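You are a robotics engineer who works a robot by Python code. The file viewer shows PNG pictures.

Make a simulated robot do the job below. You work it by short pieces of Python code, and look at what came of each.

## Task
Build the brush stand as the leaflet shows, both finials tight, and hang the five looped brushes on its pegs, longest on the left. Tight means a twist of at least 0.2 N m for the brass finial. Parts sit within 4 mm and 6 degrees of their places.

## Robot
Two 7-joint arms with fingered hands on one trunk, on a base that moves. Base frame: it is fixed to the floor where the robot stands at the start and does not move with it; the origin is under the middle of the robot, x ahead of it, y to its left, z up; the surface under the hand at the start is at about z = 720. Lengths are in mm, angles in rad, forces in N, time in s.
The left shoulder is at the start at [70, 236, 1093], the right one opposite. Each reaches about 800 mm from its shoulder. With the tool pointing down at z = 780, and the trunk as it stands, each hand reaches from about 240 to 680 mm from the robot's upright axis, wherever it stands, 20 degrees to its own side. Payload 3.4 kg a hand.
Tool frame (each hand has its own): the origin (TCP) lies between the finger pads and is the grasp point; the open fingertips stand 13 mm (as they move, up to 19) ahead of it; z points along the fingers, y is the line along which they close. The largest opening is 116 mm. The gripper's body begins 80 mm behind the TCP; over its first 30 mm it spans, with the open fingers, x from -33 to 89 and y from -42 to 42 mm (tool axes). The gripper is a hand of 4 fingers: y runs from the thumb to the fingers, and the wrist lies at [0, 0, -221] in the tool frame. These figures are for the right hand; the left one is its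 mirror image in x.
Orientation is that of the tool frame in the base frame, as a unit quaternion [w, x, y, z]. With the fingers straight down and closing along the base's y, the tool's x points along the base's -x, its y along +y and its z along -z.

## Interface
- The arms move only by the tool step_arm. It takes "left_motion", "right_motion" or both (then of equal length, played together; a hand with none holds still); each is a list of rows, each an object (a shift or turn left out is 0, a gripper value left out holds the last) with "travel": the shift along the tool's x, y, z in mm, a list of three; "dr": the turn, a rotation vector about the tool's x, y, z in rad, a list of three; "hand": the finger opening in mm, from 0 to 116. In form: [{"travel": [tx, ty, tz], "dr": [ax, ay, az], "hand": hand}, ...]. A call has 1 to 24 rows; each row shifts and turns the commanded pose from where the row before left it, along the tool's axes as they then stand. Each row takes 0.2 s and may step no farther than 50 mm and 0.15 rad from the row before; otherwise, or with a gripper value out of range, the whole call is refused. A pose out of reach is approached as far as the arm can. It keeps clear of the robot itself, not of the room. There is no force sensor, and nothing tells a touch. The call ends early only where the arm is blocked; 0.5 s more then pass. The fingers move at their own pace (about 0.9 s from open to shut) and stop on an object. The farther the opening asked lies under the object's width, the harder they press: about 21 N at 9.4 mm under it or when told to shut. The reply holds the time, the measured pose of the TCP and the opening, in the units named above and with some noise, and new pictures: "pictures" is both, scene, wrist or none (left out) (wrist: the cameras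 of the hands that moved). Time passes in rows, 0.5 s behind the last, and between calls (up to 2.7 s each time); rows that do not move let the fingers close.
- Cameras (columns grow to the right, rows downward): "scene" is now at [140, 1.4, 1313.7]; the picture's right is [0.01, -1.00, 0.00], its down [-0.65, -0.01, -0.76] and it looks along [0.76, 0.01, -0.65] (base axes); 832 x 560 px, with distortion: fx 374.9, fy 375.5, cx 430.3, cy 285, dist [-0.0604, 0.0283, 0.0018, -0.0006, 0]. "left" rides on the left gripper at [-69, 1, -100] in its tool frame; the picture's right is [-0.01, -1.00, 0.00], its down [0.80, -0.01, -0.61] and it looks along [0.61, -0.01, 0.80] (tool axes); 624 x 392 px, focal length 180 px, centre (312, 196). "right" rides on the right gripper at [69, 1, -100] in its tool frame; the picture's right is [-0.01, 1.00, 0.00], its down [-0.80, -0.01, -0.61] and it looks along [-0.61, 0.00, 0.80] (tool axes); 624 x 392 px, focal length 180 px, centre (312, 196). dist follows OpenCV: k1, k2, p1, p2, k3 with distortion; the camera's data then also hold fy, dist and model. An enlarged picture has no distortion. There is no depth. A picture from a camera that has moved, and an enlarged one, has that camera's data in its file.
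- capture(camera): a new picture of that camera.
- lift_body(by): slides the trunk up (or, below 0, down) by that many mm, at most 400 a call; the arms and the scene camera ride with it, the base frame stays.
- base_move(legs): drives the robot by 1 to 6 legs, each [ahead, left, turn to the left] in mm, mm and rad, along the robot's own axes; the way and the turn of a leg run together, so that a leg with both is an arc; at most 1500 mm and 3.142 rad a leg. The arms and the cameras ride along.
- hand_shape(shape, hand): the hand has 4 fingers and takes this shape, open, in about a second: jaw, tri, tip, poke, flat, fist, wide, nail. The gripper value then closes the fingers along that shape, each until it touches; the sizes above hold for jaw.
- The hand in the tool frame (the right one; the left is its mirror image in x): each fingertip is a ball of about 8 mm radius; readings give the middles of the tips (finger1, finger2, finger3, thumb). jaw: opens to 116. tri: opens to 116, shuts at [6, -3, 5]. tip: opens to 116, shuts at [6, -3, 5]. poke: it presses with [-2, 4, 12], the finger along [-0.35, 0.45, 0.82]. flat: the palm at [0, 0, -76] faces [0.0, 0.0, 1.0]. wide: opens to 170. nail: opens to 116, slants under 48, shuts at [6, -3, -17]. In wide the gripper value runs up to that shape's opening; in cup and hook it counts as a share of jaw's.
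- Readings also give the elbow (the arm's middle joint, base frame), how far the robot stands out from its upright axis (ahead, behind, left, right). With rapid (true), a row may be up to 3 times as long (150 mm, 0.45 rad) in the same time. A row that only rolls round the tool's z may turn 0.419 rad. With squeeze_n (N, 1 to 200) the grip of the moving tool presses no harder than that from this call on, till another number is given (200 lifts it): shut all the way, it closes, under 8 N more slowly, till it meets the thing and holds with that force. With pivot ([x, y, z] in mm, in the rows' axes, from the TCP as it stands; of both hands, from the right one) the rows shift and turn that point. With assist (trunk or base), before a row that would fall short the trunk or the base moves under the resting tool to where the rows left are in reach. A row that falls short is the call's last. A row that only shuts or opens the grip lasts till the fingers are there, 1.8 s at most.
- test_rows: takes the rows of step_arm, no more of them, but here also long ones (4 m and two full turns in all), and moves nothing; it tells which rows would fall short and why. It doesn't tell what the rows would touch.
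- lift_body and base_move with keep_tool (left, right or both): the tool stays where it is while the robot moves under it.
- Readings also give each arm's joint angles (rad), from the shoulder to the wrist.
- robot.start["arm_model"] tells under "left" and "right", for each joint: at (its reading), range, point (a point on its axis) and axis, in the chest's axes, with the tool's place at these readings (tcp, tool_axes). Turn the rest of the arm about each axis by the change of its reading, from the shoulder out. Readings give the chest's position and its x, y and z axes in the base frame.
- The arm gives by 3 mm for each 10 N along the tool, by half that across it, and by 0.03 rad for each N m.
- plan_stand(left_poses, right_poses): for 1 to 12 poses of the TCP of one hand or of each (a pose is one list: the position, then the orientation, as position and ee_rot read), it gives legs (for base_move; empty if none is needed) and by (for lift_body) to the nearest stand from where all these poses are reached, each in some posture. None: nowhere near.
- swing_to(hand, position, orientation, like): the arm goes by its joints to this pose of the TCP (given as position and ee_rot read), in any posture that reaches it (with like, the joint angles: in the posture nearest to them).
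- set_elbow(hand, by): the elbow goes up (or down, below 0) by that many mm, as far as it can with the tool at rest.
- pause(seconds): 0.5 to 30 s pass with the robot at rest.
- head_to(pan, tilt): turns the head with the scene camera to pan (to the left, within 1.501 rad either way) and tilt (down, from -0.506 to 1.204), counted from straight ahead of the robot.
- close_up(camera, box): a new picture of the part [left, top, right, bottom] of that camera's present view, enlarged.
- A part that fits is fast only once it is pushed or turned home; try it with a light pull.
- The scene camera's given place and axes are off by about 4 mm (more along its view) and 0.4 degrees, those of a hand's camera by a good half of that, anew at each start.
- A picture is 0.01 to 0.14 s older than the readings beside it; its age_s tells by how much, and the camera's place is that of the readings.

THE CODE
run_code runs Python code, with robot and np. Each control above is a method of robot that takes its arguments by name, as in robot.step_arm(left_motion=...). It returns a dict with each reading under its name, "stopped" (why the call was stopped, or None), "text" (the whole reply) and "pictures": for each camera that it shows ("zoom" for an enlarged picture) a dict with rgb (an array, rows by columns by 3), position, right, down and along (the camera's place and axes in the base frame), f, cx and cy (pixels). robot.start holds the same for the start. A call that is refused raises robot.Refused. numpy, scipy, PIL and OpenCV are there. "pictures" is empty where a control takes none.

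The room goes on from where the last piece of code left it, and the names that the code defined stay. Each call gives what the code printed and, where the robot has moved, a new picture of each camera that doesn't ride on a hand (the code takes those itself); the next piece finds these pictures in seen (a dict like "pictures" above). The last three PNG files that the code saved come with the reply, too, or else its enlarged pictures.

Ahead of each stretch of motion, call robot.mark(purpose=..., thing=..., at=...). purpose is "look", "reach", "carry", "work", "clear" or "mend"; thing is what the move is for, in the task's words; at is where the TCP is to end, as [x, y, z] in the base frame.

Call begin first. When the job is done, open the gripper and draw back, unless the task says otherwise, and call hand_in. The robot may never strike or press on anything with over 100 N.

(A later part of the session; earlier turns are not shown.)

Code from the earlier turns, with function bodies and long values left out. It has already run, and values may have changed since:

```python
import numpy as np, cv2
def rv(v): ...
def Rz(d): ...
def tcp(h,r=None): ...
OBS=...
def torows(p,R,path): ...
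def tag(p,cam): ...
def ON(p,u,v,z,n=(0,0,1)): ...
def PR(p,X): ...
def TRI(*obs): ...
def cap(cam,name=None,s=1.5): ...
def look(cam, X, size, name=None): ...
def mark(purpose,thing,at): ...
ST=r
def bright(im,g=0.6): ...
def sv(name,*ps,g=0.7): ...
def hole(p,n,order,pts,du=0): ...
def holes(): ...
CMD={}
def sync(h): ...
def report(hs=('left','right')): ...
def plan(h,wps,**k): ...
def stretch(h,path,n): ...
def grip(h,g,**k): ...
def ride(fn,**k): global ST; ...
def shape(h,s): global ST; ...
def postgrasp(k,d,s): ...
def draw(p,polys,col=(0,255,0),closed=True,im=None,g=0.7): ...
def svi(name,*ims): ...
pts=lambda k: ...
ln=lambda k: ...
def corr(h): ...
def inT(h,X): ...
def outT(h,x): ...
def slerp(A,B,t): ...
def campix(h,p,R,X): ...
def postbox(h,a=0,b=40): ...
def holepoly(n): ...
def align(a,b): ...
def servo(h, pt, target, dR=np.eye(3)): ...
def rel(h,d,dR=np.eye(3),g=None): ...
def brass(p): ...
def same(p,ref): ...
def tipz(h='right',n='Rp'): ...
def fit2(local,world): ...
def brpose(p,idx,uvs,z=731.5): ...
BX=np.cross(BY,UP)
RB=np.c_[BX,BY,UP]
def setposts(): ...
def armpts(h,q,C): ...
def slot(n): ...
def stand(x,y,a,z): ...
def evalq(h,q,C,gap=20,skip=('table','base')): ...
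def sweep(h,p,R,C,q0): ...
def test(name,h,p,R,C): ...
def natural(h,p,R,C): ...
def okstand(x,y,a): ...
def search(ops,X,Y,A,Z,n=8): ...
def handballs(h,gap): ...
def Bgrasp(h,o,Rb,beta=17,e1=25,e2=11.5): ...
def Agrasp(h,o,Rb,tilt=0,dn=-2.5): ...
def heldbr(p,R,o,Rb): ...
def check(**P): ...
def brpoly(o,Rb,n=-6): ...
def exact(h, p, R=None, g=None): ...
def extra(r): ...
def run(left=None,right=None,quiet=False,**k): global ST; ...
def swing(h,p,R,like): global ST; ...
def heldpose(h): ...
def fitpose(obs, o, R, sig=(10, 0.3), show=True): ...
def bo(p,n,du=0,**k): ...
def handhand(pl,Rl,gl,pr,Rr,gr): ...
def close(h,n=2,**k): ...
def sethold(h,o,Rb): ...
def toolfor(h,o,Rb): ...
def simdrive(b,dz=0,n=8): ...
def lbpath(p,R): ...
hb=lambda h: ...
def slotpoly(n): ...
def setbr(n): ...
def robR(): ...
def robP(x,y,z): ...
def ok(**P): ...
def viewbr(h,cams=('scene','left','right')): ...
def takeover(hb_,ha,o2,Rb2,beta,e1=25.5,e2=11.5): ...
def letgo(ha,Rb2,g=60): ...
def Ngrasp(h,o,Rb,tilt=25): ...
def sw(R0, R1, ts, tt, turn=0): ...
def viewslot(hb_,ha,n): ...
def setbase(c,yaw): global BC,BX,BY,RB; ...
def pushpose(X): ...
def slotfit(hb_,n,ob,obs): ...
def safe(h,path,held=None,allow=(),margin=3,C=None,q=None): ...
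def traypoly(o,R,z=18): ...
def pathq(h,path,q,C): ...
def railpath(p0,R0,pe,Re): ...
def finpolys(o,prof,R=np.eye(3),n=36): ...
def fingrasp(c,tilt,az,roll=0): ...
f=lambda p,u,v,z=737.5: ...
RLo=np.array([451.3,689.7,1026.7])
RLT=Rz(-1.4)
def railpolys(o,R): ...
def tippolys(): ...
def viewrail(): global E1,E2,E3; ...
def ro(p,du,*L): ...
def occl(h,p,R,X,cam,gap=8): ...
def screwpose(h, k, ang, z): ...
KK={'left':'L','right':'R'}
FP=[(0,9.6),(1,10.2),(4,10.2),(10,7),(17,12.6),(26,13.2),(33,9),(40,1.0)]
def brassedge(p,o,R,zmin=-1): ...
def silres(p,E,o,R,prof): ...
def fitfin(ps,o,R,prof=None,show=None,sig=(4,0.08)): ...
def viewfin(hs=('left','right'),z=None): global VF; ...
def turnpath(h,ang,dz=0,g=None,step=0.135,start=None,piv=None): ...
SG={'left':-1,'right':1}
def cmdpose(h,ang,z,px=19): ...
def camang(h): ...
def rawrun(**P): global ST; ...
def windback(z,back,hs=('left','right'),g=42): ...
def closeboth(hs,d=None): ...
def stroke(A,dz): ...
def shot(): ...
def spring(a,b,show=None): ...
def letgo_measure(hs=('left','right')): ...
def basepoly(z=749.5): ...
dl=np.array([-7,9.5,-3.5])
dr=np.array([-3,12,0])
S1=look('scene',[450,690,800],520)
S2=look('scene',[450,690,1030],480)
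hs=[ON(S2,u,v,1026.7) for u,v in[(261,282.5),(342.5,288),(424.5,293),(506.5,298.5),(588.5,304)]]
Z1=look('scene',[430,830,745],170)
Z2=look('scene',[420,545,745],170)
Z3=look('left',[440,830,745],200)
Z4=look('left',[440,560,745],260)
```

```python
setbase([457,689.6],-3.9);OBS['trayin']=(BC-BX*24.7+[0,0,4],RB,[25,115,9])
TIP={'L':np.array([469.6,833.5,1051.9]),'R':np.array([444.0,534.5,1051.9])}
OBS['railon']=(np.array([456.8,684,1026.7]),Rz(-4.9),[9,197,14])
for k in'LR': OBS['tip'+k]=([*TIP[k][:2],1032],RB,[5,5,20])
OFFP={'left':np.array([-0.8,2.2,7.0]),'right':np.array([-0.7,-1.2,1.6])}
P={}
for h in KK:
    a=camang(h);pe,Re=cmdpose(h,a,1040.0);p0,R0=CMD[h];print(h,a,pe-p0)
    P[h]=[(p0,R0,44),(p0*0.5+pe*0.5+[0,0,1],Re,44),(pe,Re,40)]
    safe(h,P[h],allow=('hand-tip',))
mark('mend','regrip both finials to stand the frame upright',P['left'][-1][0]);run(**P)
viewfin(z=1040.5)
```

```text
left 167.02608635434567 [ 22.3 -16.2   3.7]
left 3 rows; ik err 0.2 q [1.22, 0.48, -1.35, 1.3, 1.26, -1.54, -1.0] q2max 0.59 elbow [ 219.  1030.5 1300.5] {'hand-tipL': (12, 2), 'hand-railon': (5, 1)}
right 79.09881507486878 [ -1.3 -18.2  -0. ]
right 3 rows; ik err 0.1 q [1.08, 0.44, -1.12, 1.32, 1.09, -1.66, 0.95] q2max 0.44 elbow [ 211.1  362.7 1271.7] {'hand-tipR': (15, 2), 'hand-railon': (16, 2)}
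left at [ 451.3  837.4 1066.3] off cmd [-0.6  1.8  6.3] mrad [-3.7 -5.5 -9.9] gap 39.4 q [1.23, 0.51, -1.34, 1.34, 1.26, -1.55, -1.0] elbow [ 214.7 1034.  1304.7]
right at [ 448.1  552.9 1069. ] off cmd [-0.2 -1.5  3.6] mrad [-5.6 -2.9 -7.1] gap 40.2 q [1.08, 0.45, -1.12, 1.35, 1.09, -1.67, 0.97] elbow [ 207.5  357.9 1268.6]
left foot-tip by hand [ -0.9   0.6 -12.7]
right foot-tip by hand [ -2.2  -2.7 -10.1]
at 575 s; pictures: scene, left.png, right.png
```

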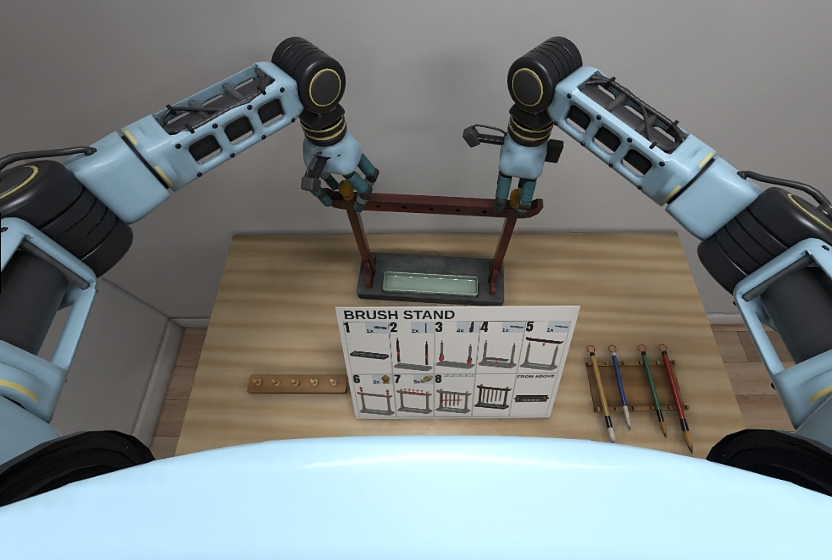

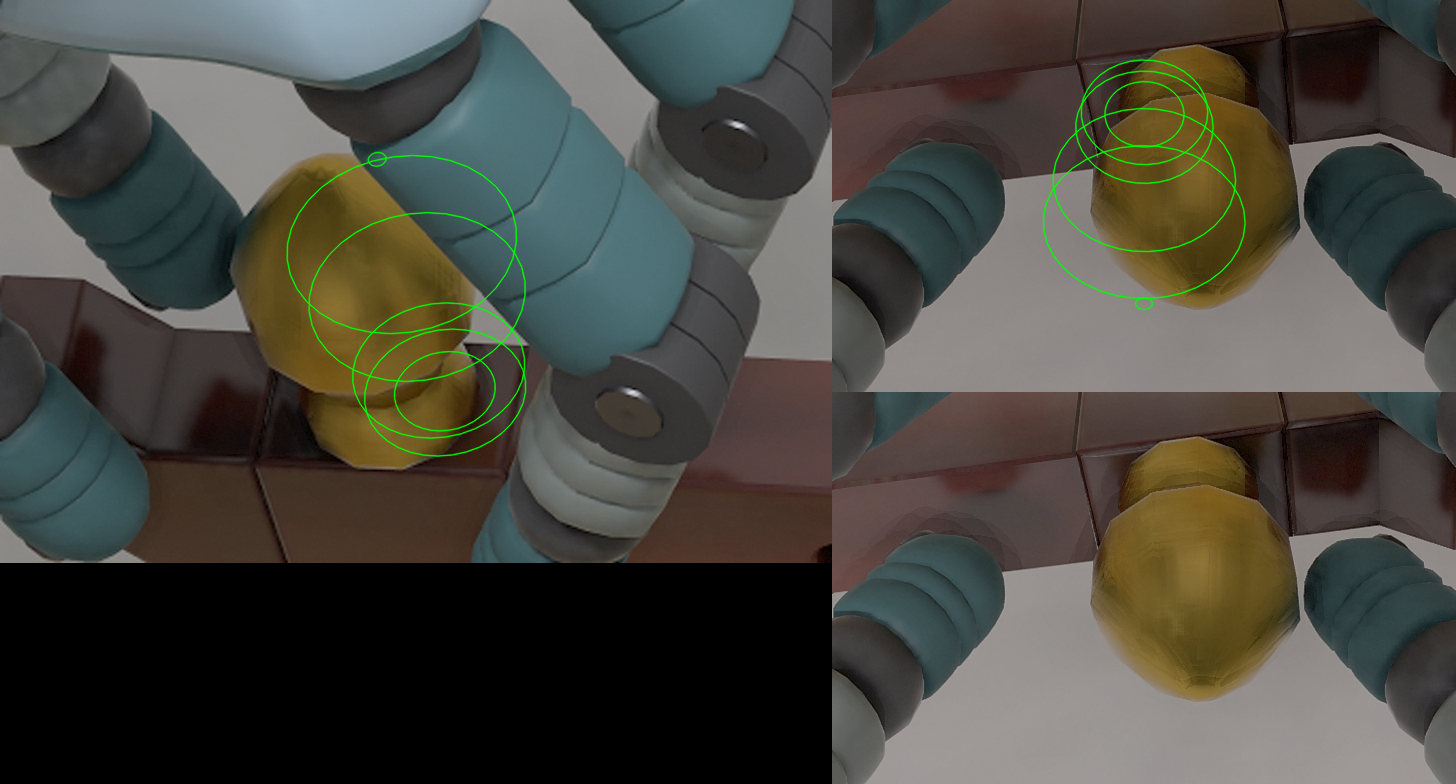

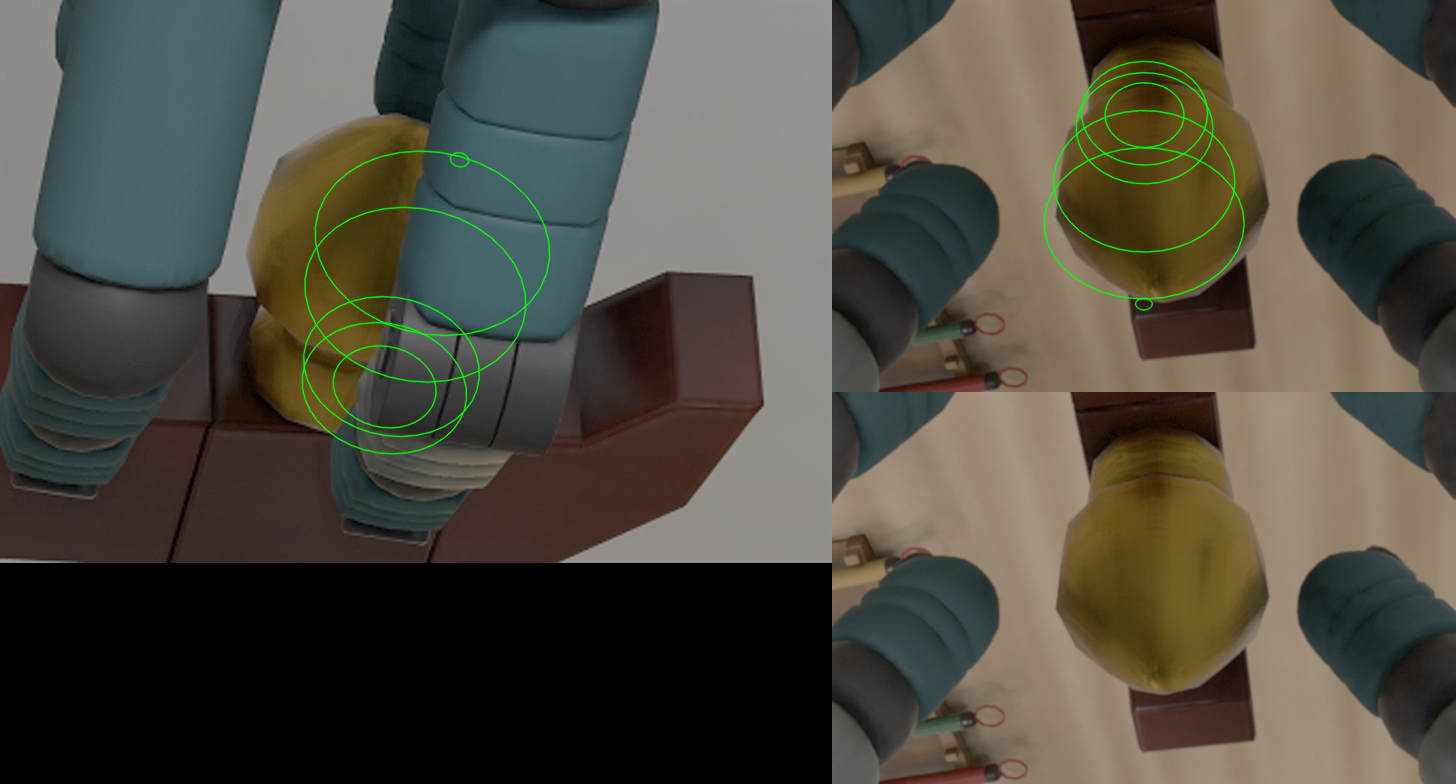

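```python
TIP={'L':np.array([467.2,839.3,1051.9]),'R':np.array([446.8,540.0,1051.9])}
RLo=np.array([457,689.6,1026.7]);RLT=Rz(-3.9);OBS['railon']=(RLo,RLT,[9.5,197,14])
for k in'LR': OBS['tip'+k]=([*TIP[k][:2],1032],RB,[5,5,20])
OFFP={'left':np.array([-0.8,1.4,6.5]),'right':np.array([-0.5,-1.4,2.6])}
P={h:[(*cmdpose(h,camang(h),1040.0),36)] for h in KK};run(**P)
viewfin(z=1040.5)
S2=look('scene',RLo,480);svi('b.png',draw(S2,railpolys(RLo,RLT)+[np.array([RLo+RLT@[-9.5,y,0]]) for y in(-96,-48,0,48,96)]+basepoly()))
```

```text
left at [ 450.2  843.7 1066.8] off cmd [0.7 1.5 6.3] mrad [-3.7 -5.5 -9.9] gap 36.5 q [1.22, 0.53, -1.34, 1.36, 1.27, -1.55, -1.0] elbow [ 213.5 1041.  1305. ]
right at [ 451.   558.7 1066.8] off cmd [ 0.1 -1.3  2.4] mrad [-5.6 -2.9 -7.1] gap 34.6 q [1.09, 0.43, -1.12, 1.32, 1.08, -1.67, 0.96] elbow [ 210.8  364.3 1271.9]
left foot-tip by hand [  0.4   1.1 -12.2]
right foot-tip by hand [ -2.1  -2.4 -12.3]
at 576 s; pictures: scene, left.png, right.png, b.png
```

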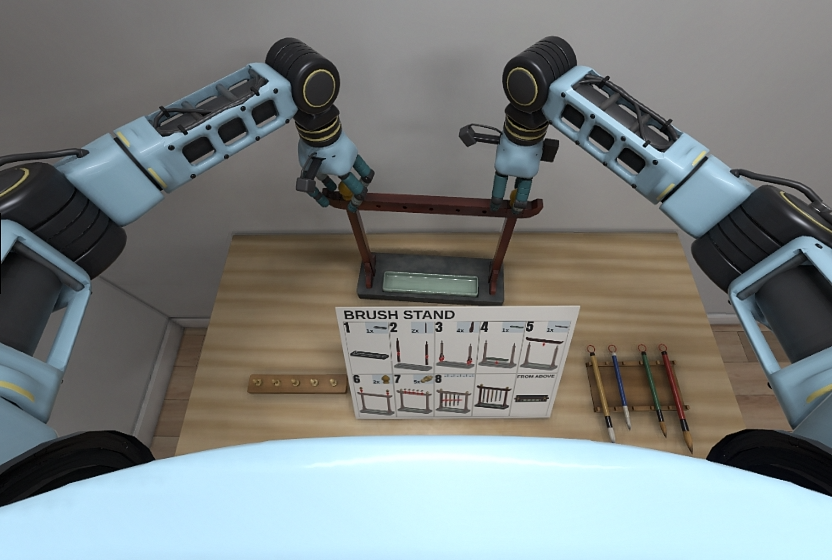

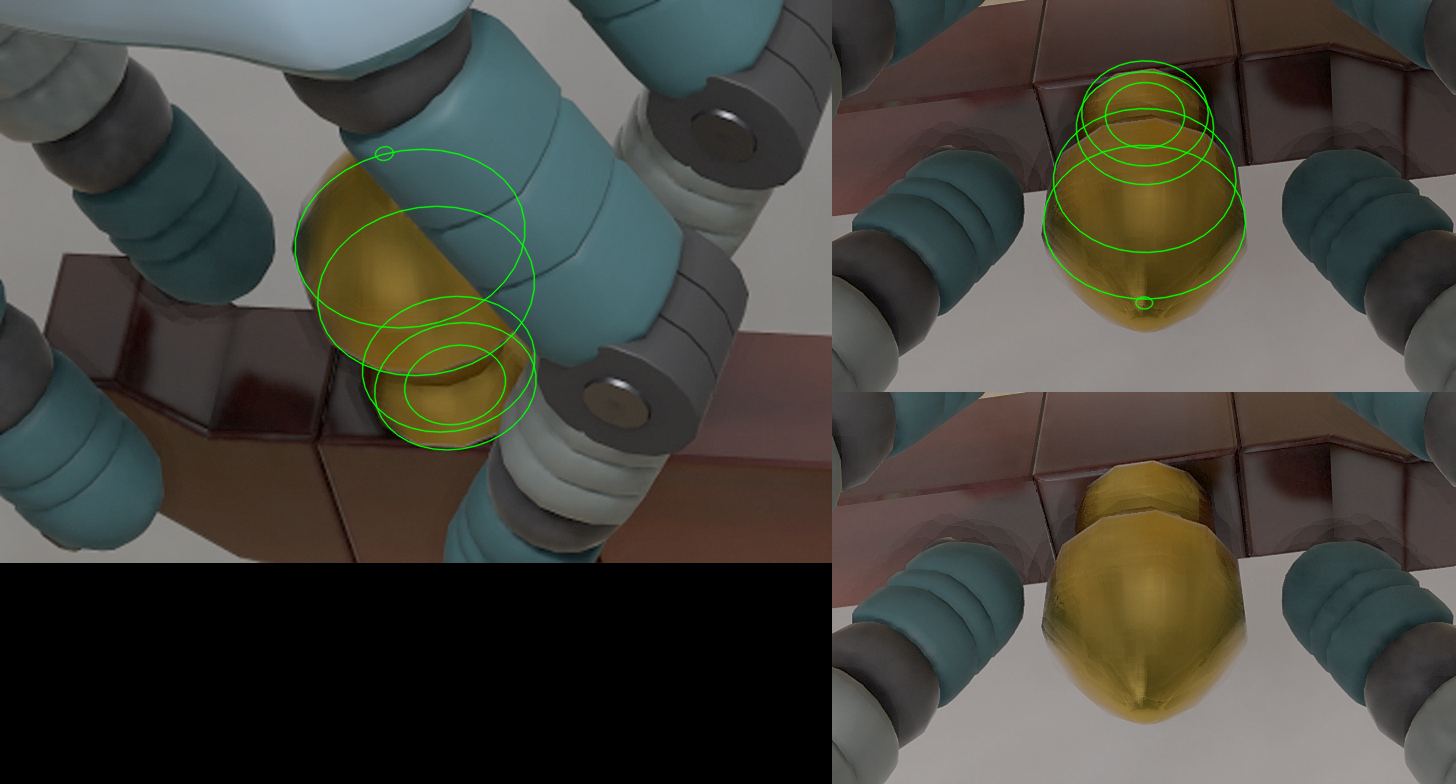

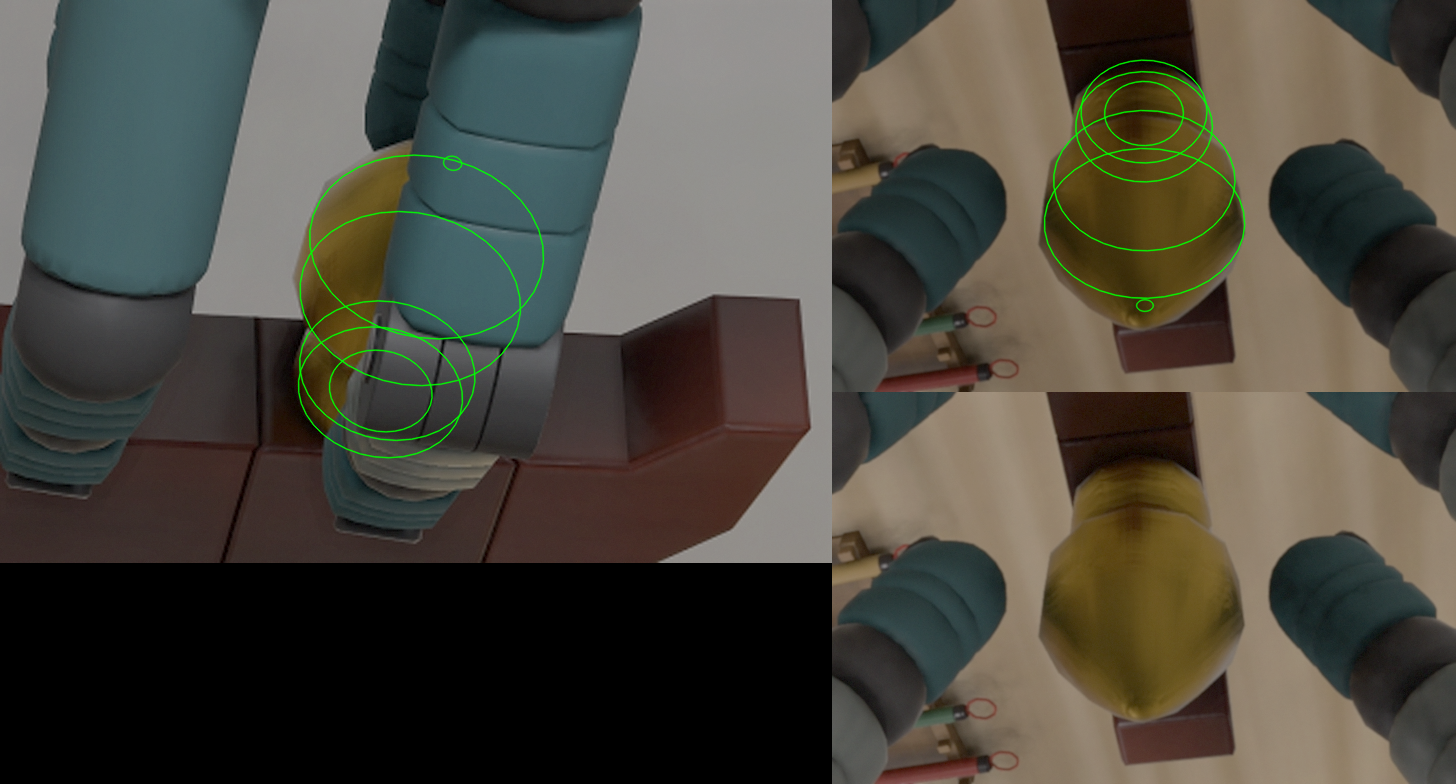

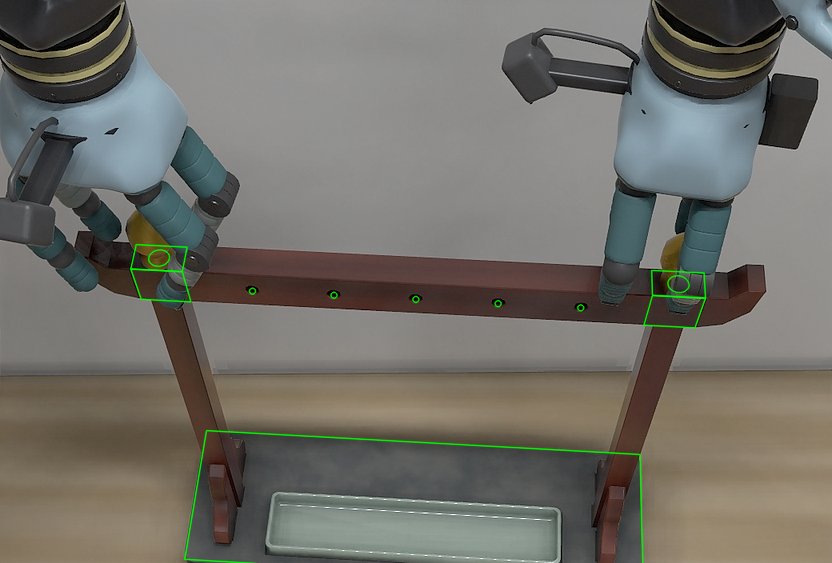

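```python
mark('work','check that both finials are tight',CMD['left'][0])
d={h:CMD[h][1]@np.array([-0.7*SG[h],0.6 if h=='left' else 0,-0.7]) for h in KK}
closeboth(('left','right'),d)
G=[shot()];K0={h:cap(h) for h in KK}
P={}
for h in KK:
    P[h]=[turnpath(h,a,0,step=1)[0] for a in(0.04,0.08,0.11,0.13,0.145)]
run(**P,pictures='wrist');K1={h:tag(ST['pictures'][h],h) or ST['pictures'][h] for h in KK}
K2={h:cap(h) for h in KK};G.append(shot())
run(**{h:[(*CMD[h],38)] for h in KK},quiet=True);K3={h:cap(h) for h in KK}
for h in KK:
    print(h,'just after the twist ->',end=' ');spring(K1[h],K3[h]);print(h,'a little later ->',end=' ');spring(K2[h],K3[h])
G.append(shot())
sv('a.png',*[g['left'] for g in G]);sv('b.png',*[g['right'] for g in G])
```

```text
left at [ 450.5  846.3 1067.8] off cmd [-0.3  2.3  6.6] mrad [-2.9 -2.7 -6.8] gap 5.1 q [1.23, 0.54, -1.34, 1.36, 1.28, -1.55, -1.15] elbow [ 210.6 1043.8 1304.8]
right at [ 454.2  556.7 1064.8] off cmd [ 0.8 -1.9 -0.3] mrad [-7.9  2.4 -0.7] gap 7.0 q [1.08, 0.41, -1.1, 1.3, 1.07, -1.68, 1.09] elbow [ 214.2  366.8 1269.7]
left just after the twist -> n 140 shift [-3.2  1.2  1. ] rot mrad [-1.1 -8.8 -5.5] +- 0.18 => N m 0.18
left a little later -> n 136 shift [-0.   1.   0.7] rot mrad [-0.7 -2.6 -4.5] +- 0.13 => N m 0.15
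right just after the twist -> n 128 shift [ 2.5 -0.3  5.4] rot mrad [-2.4 -0.5 -9.6] +- 0.15 => N m 0.32
right a little later -> n 139 shift [ 1.9 -0.4 -0.3] rot mrad [ 0.6  0.8 -6.7] +- 0.17 => N m 0.22
at 587 s; pictures: scene, a.png, b.png
```

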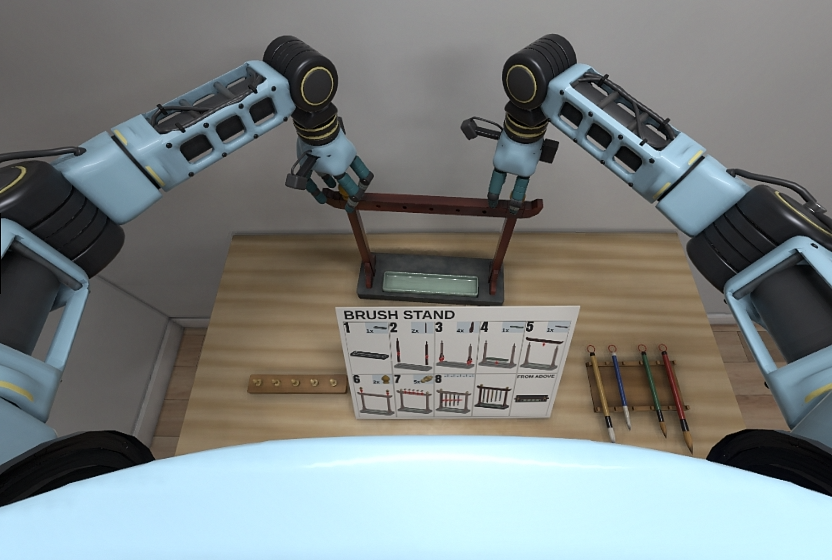

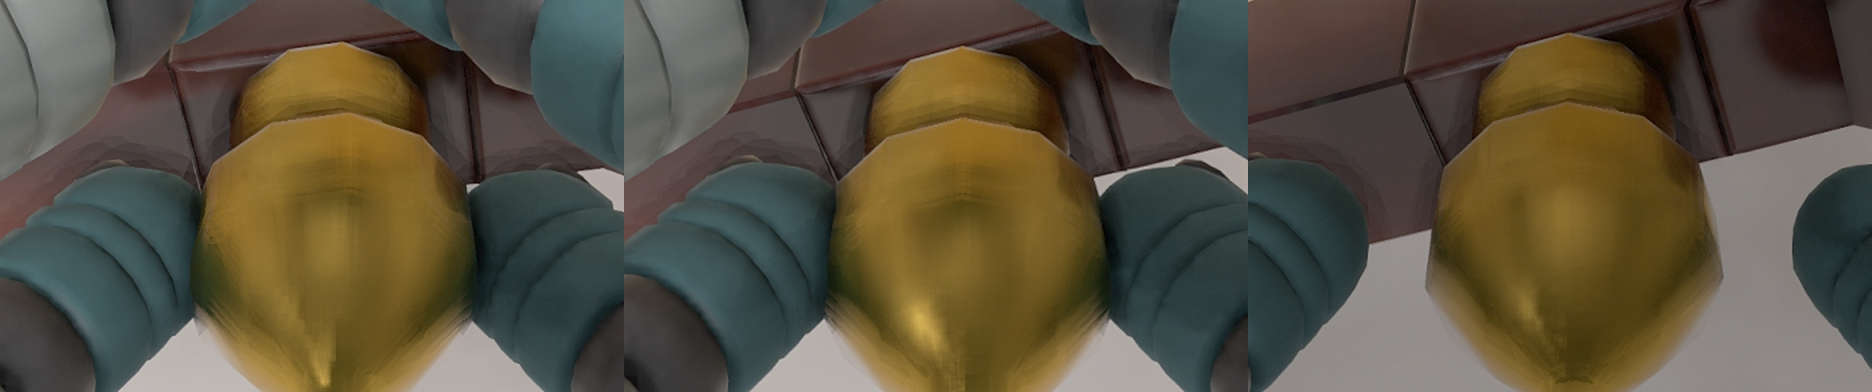

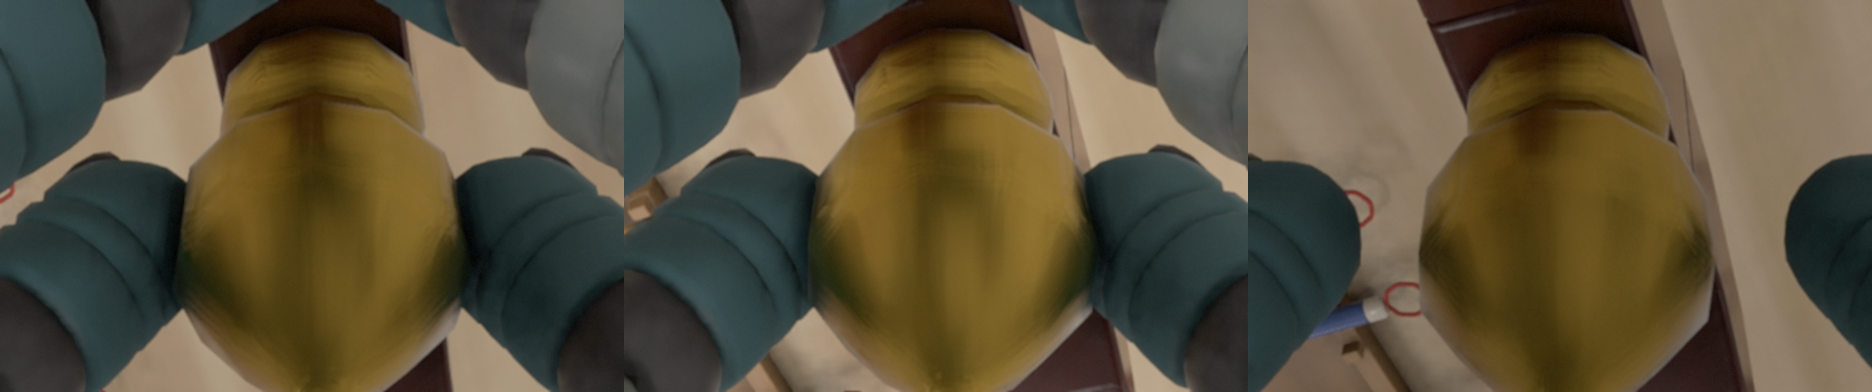

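```python
OFFP={'left':np.array([-0.2,1.8,6.4]),'right':np.array([0.0,-1.6,2.0])}
P={h:[(*cmdpose(h,camang(h),1042.5,8),36),(*cmdpose(h,camang(h),1042.8,0),26)] for h in KK}
for h in KK: safe(h,P[h],allow=('hand-tip',))
mark('work','tighten both finials with four fingertips',P['left'][-1][0]);run(**P)
C0={h:look(h,TIP[KK[h]]+[0,0,10],100) for h in KK}
for h in KK: pm,Rm=tcp(h);print(h,(TIP[KK[h]]+[0,0,13]-pm)@Rm)
svi('a.png',*[draw(C0[h],finpolys(np.r_[TIP[KK[h]][:2],1040.5],FP)+[np.array([outT(h,[0,0,5])])]) for h in KK])
```

```text
left 2 rows; ik err 0.2 q [1.24, 0.44, -1.35, 1.2, 1.27, -1.53, -1.2] q2max 0.48 elbow [ 223.8 1019.1 1305.1] {'hand-tipL': (12, 0), 'hand-railon': (9, 0)}
right 2 rows; ik err 0.1 q [1.06, 0.47, -1.09, 1.35, 1.08, -1.68, 1.08] q2max 0.47 elbow [ 206.7  354.  1269.8] {'hand-tipR': (14, 0), 'hand-railon': (14, 1)}
left at [ 465.6  840.1 1070.3] off cmd [-1.8  2.6  6.9] mrad [ -1.   -2.  -12.5] gap 23.4 q [1.25, 0.47, -1.34, 1.25, 1.27, -1.55, -1.2] elbow [ 221.  1024.  1308.9]
right at [ 447.7  540.6 1070.1] off cmd [ 0.9 -1.   2.3] mrad [-9.8  3.2 -4.7] gap 25.1 q [1.06, 0.48, -1.09, 1.37, 1.08, -1.69, 1.09] elbow [ 204.4  352.4 1268.7]
left [1.8 0.1 5.4]
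right [-0.9 -0.6  5.2]
at 588 s; pictures: scene, a.png
```

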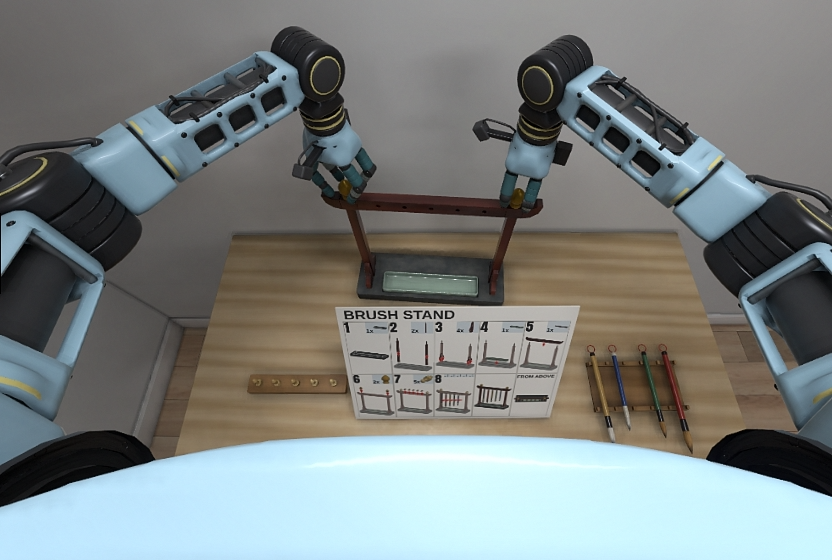

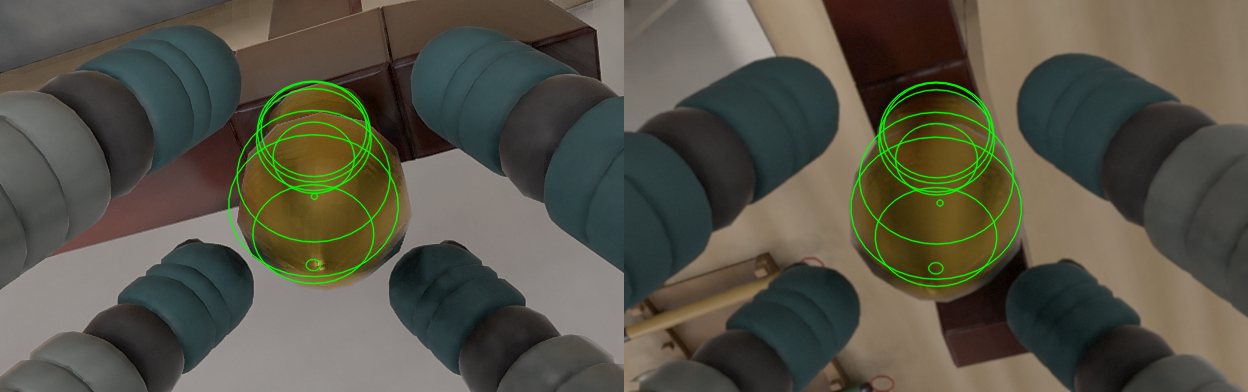

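```python
d={'left':CMD['left'][1]@np.array([2.1,0,0]),'right':CMD['right'][1]@np.array([-0.7,0.7,0])}
run(**{h:[(CMD[h][0]+d[h],CMD[h][1],16)] for h in KK},quiet=True);run(**{h:[(*CMD[h],0)]*2 for h in KK})
print(ST['left_fingertips'],ST['right_fingertips'])
C0={h:look(h,TIP[KK[h]]+[0,0,10],80) for h in KK};sv('a.png',C0['left'],C0['right'])
```

```text
left at [ 468.3  840.2 1069.6] off cmd [-1.1  3.5  6.2] mrad [ -2.9  -2.7 -12.5] gap 0.4 q [1.25, 0.46, -1.34, 1.24, 1.27, -1.55, -1.21] elbow [ 218.6 1024.1 1307.4]
right at [ 447.8  538.6 1069.4] off cmd [ 0.6 -2.1  1.6] mrad [-9.8  3.2 -8.8] gap 0.2 q [1.06, 0.48, -1.09, 1.36, 1.08, -1.7, 1.09] elbow [ 202.1  352.1 1268.4]
[[-19.2, 7.6, 1.5], [18.7, 6.1, 4.5], [18.5, -4.5, 3.8], [-19.1, -3.2, 2.5]] [[19.3, 8.3, 3.0], [-19.0, 5.1, 3.8], [-19.2, -4.7, 4.2], [19.5, -2.3, 3.7]]
at 590 s; pictures: scene, a.png
```

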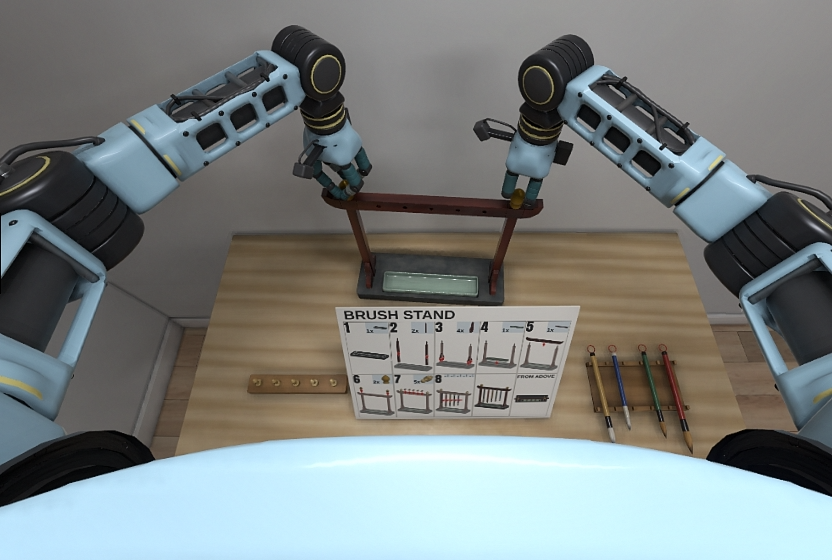

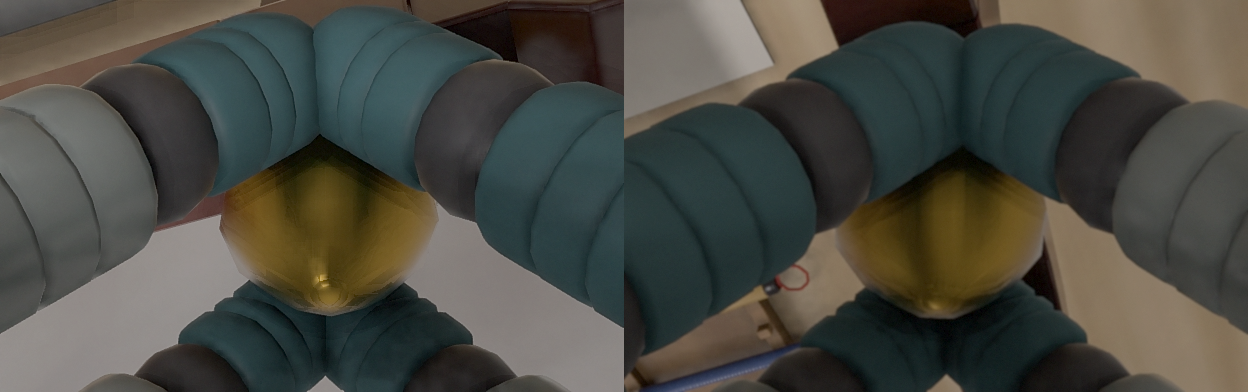

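```python
Cf0={h:look('scene',TIP[KK[h]]+[0,0,-4],60) for h in KK}
P={h:[turnpath(h,a,0,step=1,piv=np.zeros(3))[0] for a in(0.08,0.16,0.22,0.26,0.285,0.3)] for h in KK}
run(**P,pictures='wrist');K1={h:tag(ST['pictures'][h],h) or ST['pictures'][h] for h in KK}
K2={h:cap(h) for h in KK};print(ST['left_fingertips'],ST['right_fingertips'])
run(**{h:[(*CMD[h],30)] for h in KK},quiet=True);K3={h:cap(h) for h in KK}
for h in KK:
    print(h,'just after the twist ->',end=' ');spring(K1[h],K3[h]);print(h,'a little later ->',end=' ');spring(K2[h],K3[h])
G.append(shot())
sv('a.png',*[g['left'] for g in G[-2:]]);sv('b.png',*[g['right'] for g in G[-2:]])
```

```text
left at [ 468.6  838.2 1070.4] off cmd [-0.7  1.4  7. ] mrad [-5.4 -1.  -7.2] gap 0.6 q [1.28, 0.47, -1.39, 1.23, 1.31, -1.53, -1.49] elbow [ 222.2 1022.7 1312.7]
right at [ 447.8  538.9 1069.5] off cmd [ 0.5 -1.8  1.7] mrad [-5.7  1.8 -5. ] gap 0.2 q [1.05, 0.47, -1.06, 1.37, 1.07, -1.7, 1.38] elbow [ 204.6  350.6 1267.9]
[[-18.8, 7.8, 1.7], [18.8, 5.1, 3.7], [18.5, -4.5, 3.8], [-19.0, -1.9, 1.9]] [[19.3, 8.3, 3.0], [-19.0, 5.1, 3.8], [-19.2, -4.7, 4.2], [18.0, -2.6, 3.4]]
left just after the twist -> n 199 shift [-0.2  0.5  0.5] rot mrad [-0.4 -1.2 -3. ] +- 0.14 => N m 0.1
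left a little later -> n 192 shift [-1.2  1.6  0.1] rot mrad [-1.8 -3.1 -3.1] +- 0.21 => N m 0.1
right just after the twist -> n 116 shift [ 0.1 -0.1  1. ] rot mrad [-0.9  0.3 -1.3] +- 0.14 => N m 0.04
right a little later -> n 117 shift [0.4 0.8 0.8] rot mrad [-2.   0.6 -1.6] +- 0.2 => N m 0.05
at 593 s; pictures: scene, a.png, b.png
```

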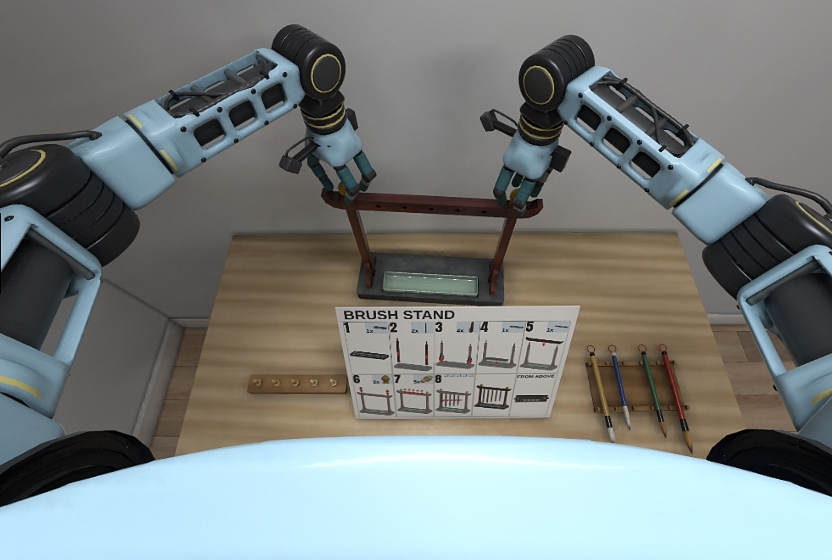

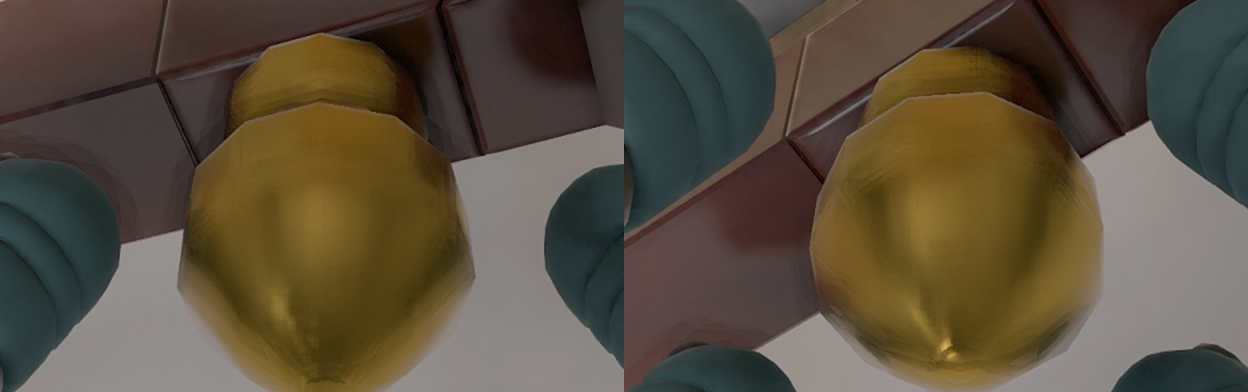

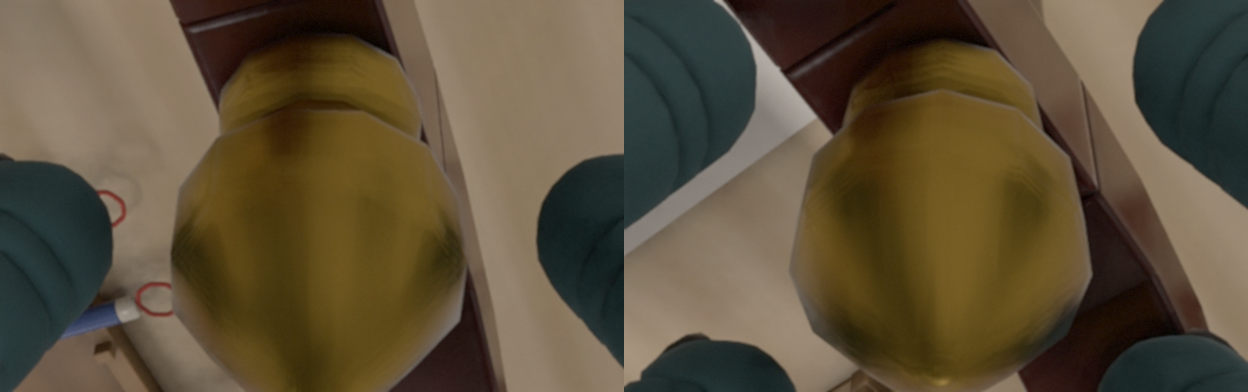

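```python
OFFP={'left':np.array([-0.8,2.2,6.6]),'right':np.array([0.4,-1.7,1.9])};OFFR={'left':rv(np.array([-3,-2,-9])/1e3),'right':rv(np.array([-7,2,-5])/1e3)}
def windto(tg,z,px,g=42):
    P={};back={h:np.radians((tg[h]-camang(h))%360) for h in tg};n=int(np.ceil(max(back.values())/0.41))
    for h in tg:
        p0,R0=CMD[h];rows=[{'travel':[0,0,0],'dr':[0,0,-back[h]/n],'hand':g}]*n;R1=R0@rv([0,0,-back[h]])
        pe,Re=cmdpose(h,tg[h],z,px);last=[(p0*0.4+pe*0.6,Re,g),(pe,Re,38)];rows=rows+torows(p0,R1,last)
        t=robot.test_rows(**{h+'_motion':rows})['text'];assert t.startswith('every row'),t
        P[h]=(last[-1],rows)
    rawrun(**P)
tg={'left':274,'right':94};print({h:camang(h) for h in KK},handhand(*cmdpose('left',274,1041,22.5),40,*cmdpose('right',94,1041,22.5),40),handhand(*cmdpose('left',266,1041,22.5),40,*cmdpose('right',86,1041,22.5),40))
mark('work','tighten both finials',cmdpose('left',274,1041,22.5)[0])
windto(tg,1041,22)
G=[shot()];viewfin(z=1040.5)
```

```text
{'left': np.float64(141.41481378004497), 'right': np.float64(53.37264170617895)} 64.26259904955177 59.85791411143187
left at [ 468.5  817.2 1067.9] off cmd [-1.   2.1  6.5] mrad [-2.1 -8.3 -7.8] gap 37.4 q [1.18, 0.38, -1.22, 1.21, 1.16, -1.61, 0.82] elbow [ 221.3 1006.  1288.9]
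right at [ 446.5  561.3 1067.7] off cmd [ 1.6 -2.3  1.6] mrad [-8.1 -3.9 -6.3] gap 36.0 q [1.11, 0.44, -1.16, 1.36, 1.12, -1.66, 0.74] elbow [ 214.2  359.9 1274.4]
left foot-tip by hand [ -0.6  -4.6 -11.2]
right foot-tip by hand [ -0.8  -0.7 -11.4]
at 595 s; pictures: scene, left.png, right.png
```

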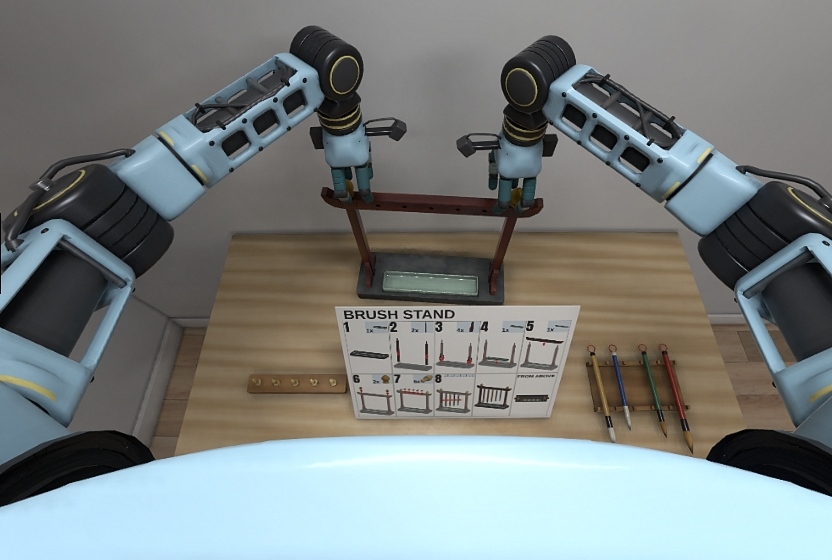

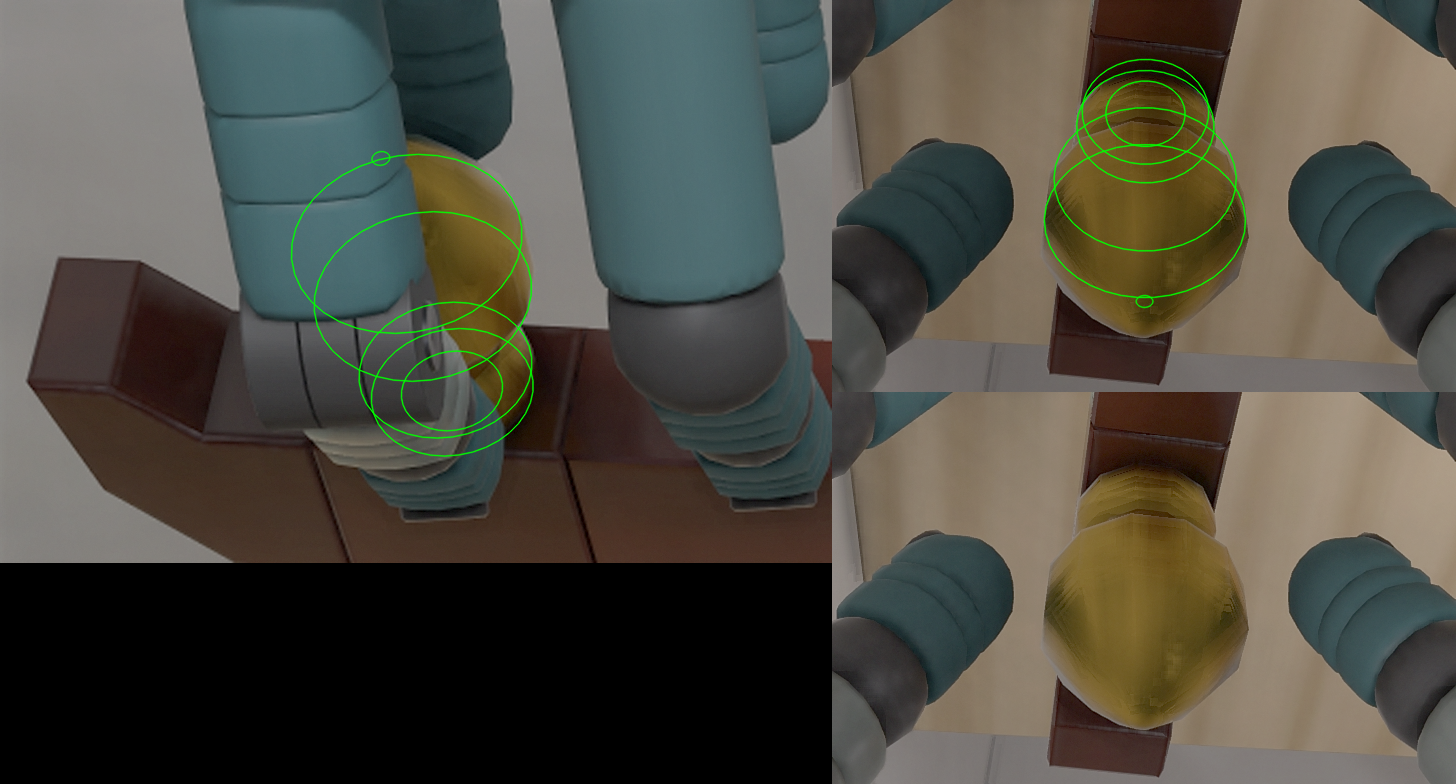

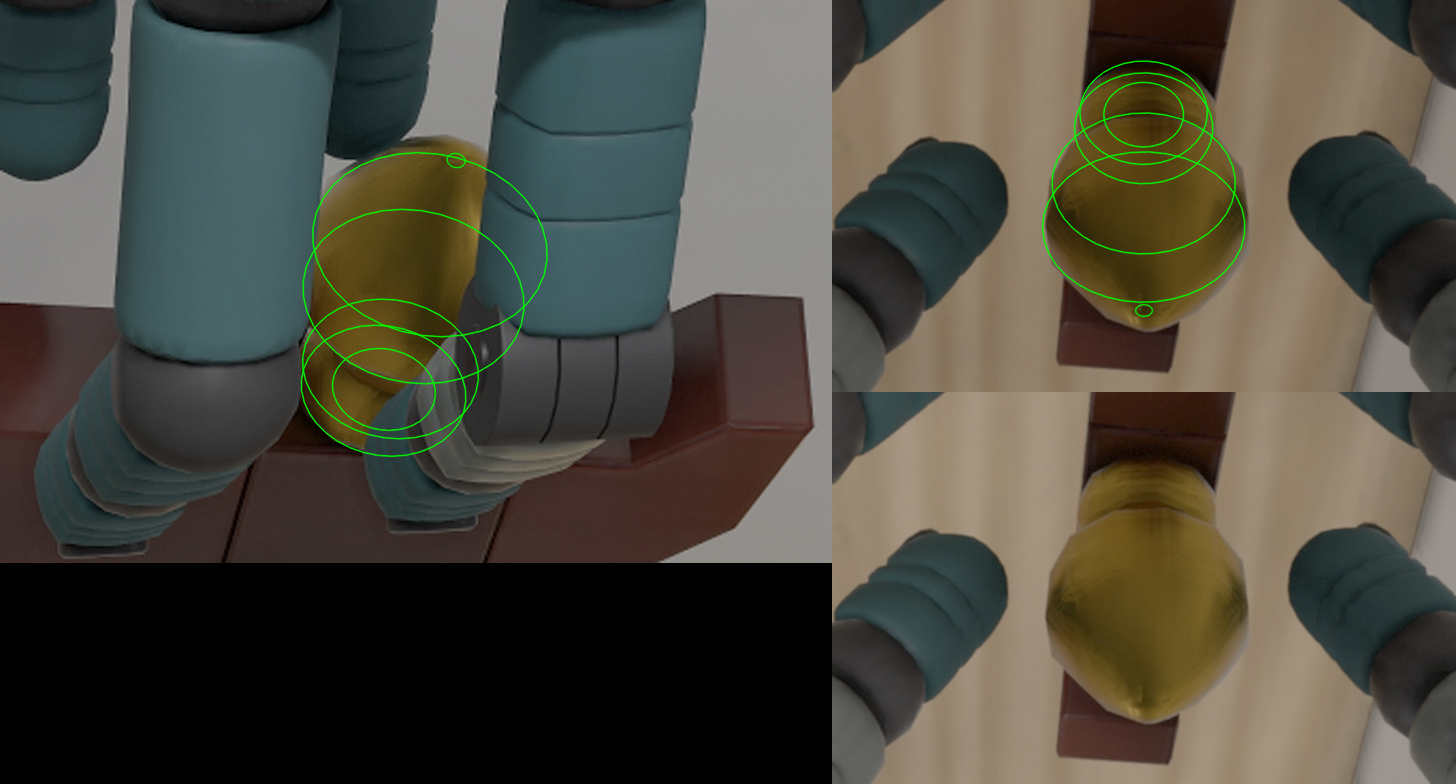

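```python
closeboth(('left','right'),{h:CMD[h][1]@np.array([-1.0*SG[h],0,0]) for h in KK})
G.append(shot());PIV={'left':np.array([22.,0,0]),'right':np.array([-22.,0,0])}
P={h:[turnpath(h,a,0,step=1)[0] for a in(0.06,0.12,0.18,0.22,0.245,0.26)] for h in KK}
run(**P,pictures='wrist');K1={h:tag(ST['pictures'][h],h) or ST['pictures'][h] for h in KK}
K2={h:cap(h) for h in KK};G.append(shot());print(ST['left_fingertips'],ST['right_fingertips'])
run(**{h:[(*CMD[h],40)] for h in KK});K3={h:cap(h) for h in KK}
for h in KK:
    print(h,'just after the twist ->',end=' ');spring(K1[h],K3[h]);print(h,'a little later ->',end=' ');spring(K2[h],K3[h])
G.append(shot())
sv('a.png',*[g['left'] for g in G[-3:]]);sv('b.png',*[g['right'] for g in G[-3:]])
```

```text
left at [ 462.9  818.7 1068.8] off cmd [-0.8  2.3  7.4] mrad [-8.  -4.6  0.9] gap 8.0 q [1.19, 0.41, -1.25, 1.25, 1.19, -1.6, 0.59] elbow [ 217.  1013.9 1294.6]
right at [ 451.2  561.9 1067.2] off cmd [ 0.6 -0.4  1.1] mrad [-6.4 -2.4 -1. ] gap 6.9 q [1.09, 0.43, -1.13, 1.33, 1.09, -1.67, 0.96] elbow [ 210.6  366.4 1271.4]
[[-18.8, 5.4, 4.1], [19.5, 18.3, 4.7], [19.1, -17.2, 4.1], [-18.9, -5.5, 2.8]] [[19.1, 5.7, 3.2], [-19.1, 16.8, 3.8], [-19.4, -17.9, 3.3], [18.7, -4.7, 3.3]]
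left at [ 463.2  818.1 1068.7] off cmd [-0.6  1.7  7.3] mrad [ -8.   -4.6 -11.2] gap 39.8 q [1.19, 0.41, -1.25, 1.24, 1.19, -1.6, 0.57] elbow [ 223.4 1010.5 1293.3]
right at [ 451.6  560.1 1068.2] off cmd [ 1.  -2.3  2.1] mrad [-5.1 -4.9 -7.3] gap 40.1 q [1.09, 0.43, -1.12, 1.33, 1.09, -1.67, 0.97] elbow [ 210.6  366.4 1271.4]
left just after the twist -> n 169 shift [-0.5 -0.7  0.3] rot mrad [  0.3   0.2 -11.4] +- 0.12 => N m 0.38
left a little later -> n 164 shift [-0.  -0.2 -0.4] rot mrad [ -1.2   1.2 -12.7] +- 0.2 => N m 0.42
right just after the twist -> n 103 shift [ 0.4 -2.2 -0.5] rot mrad [-2.  -1.9 -6.4] +- 0.2 => N m 0.21
right a little later -> n 111 shift [-1.1 -1.2 -0.8] rot mrad [-1.1 -1.8 -5.4] +- 0.13 => N m 0.18
at 607 s; pictures: scene, a.png, b.png
```

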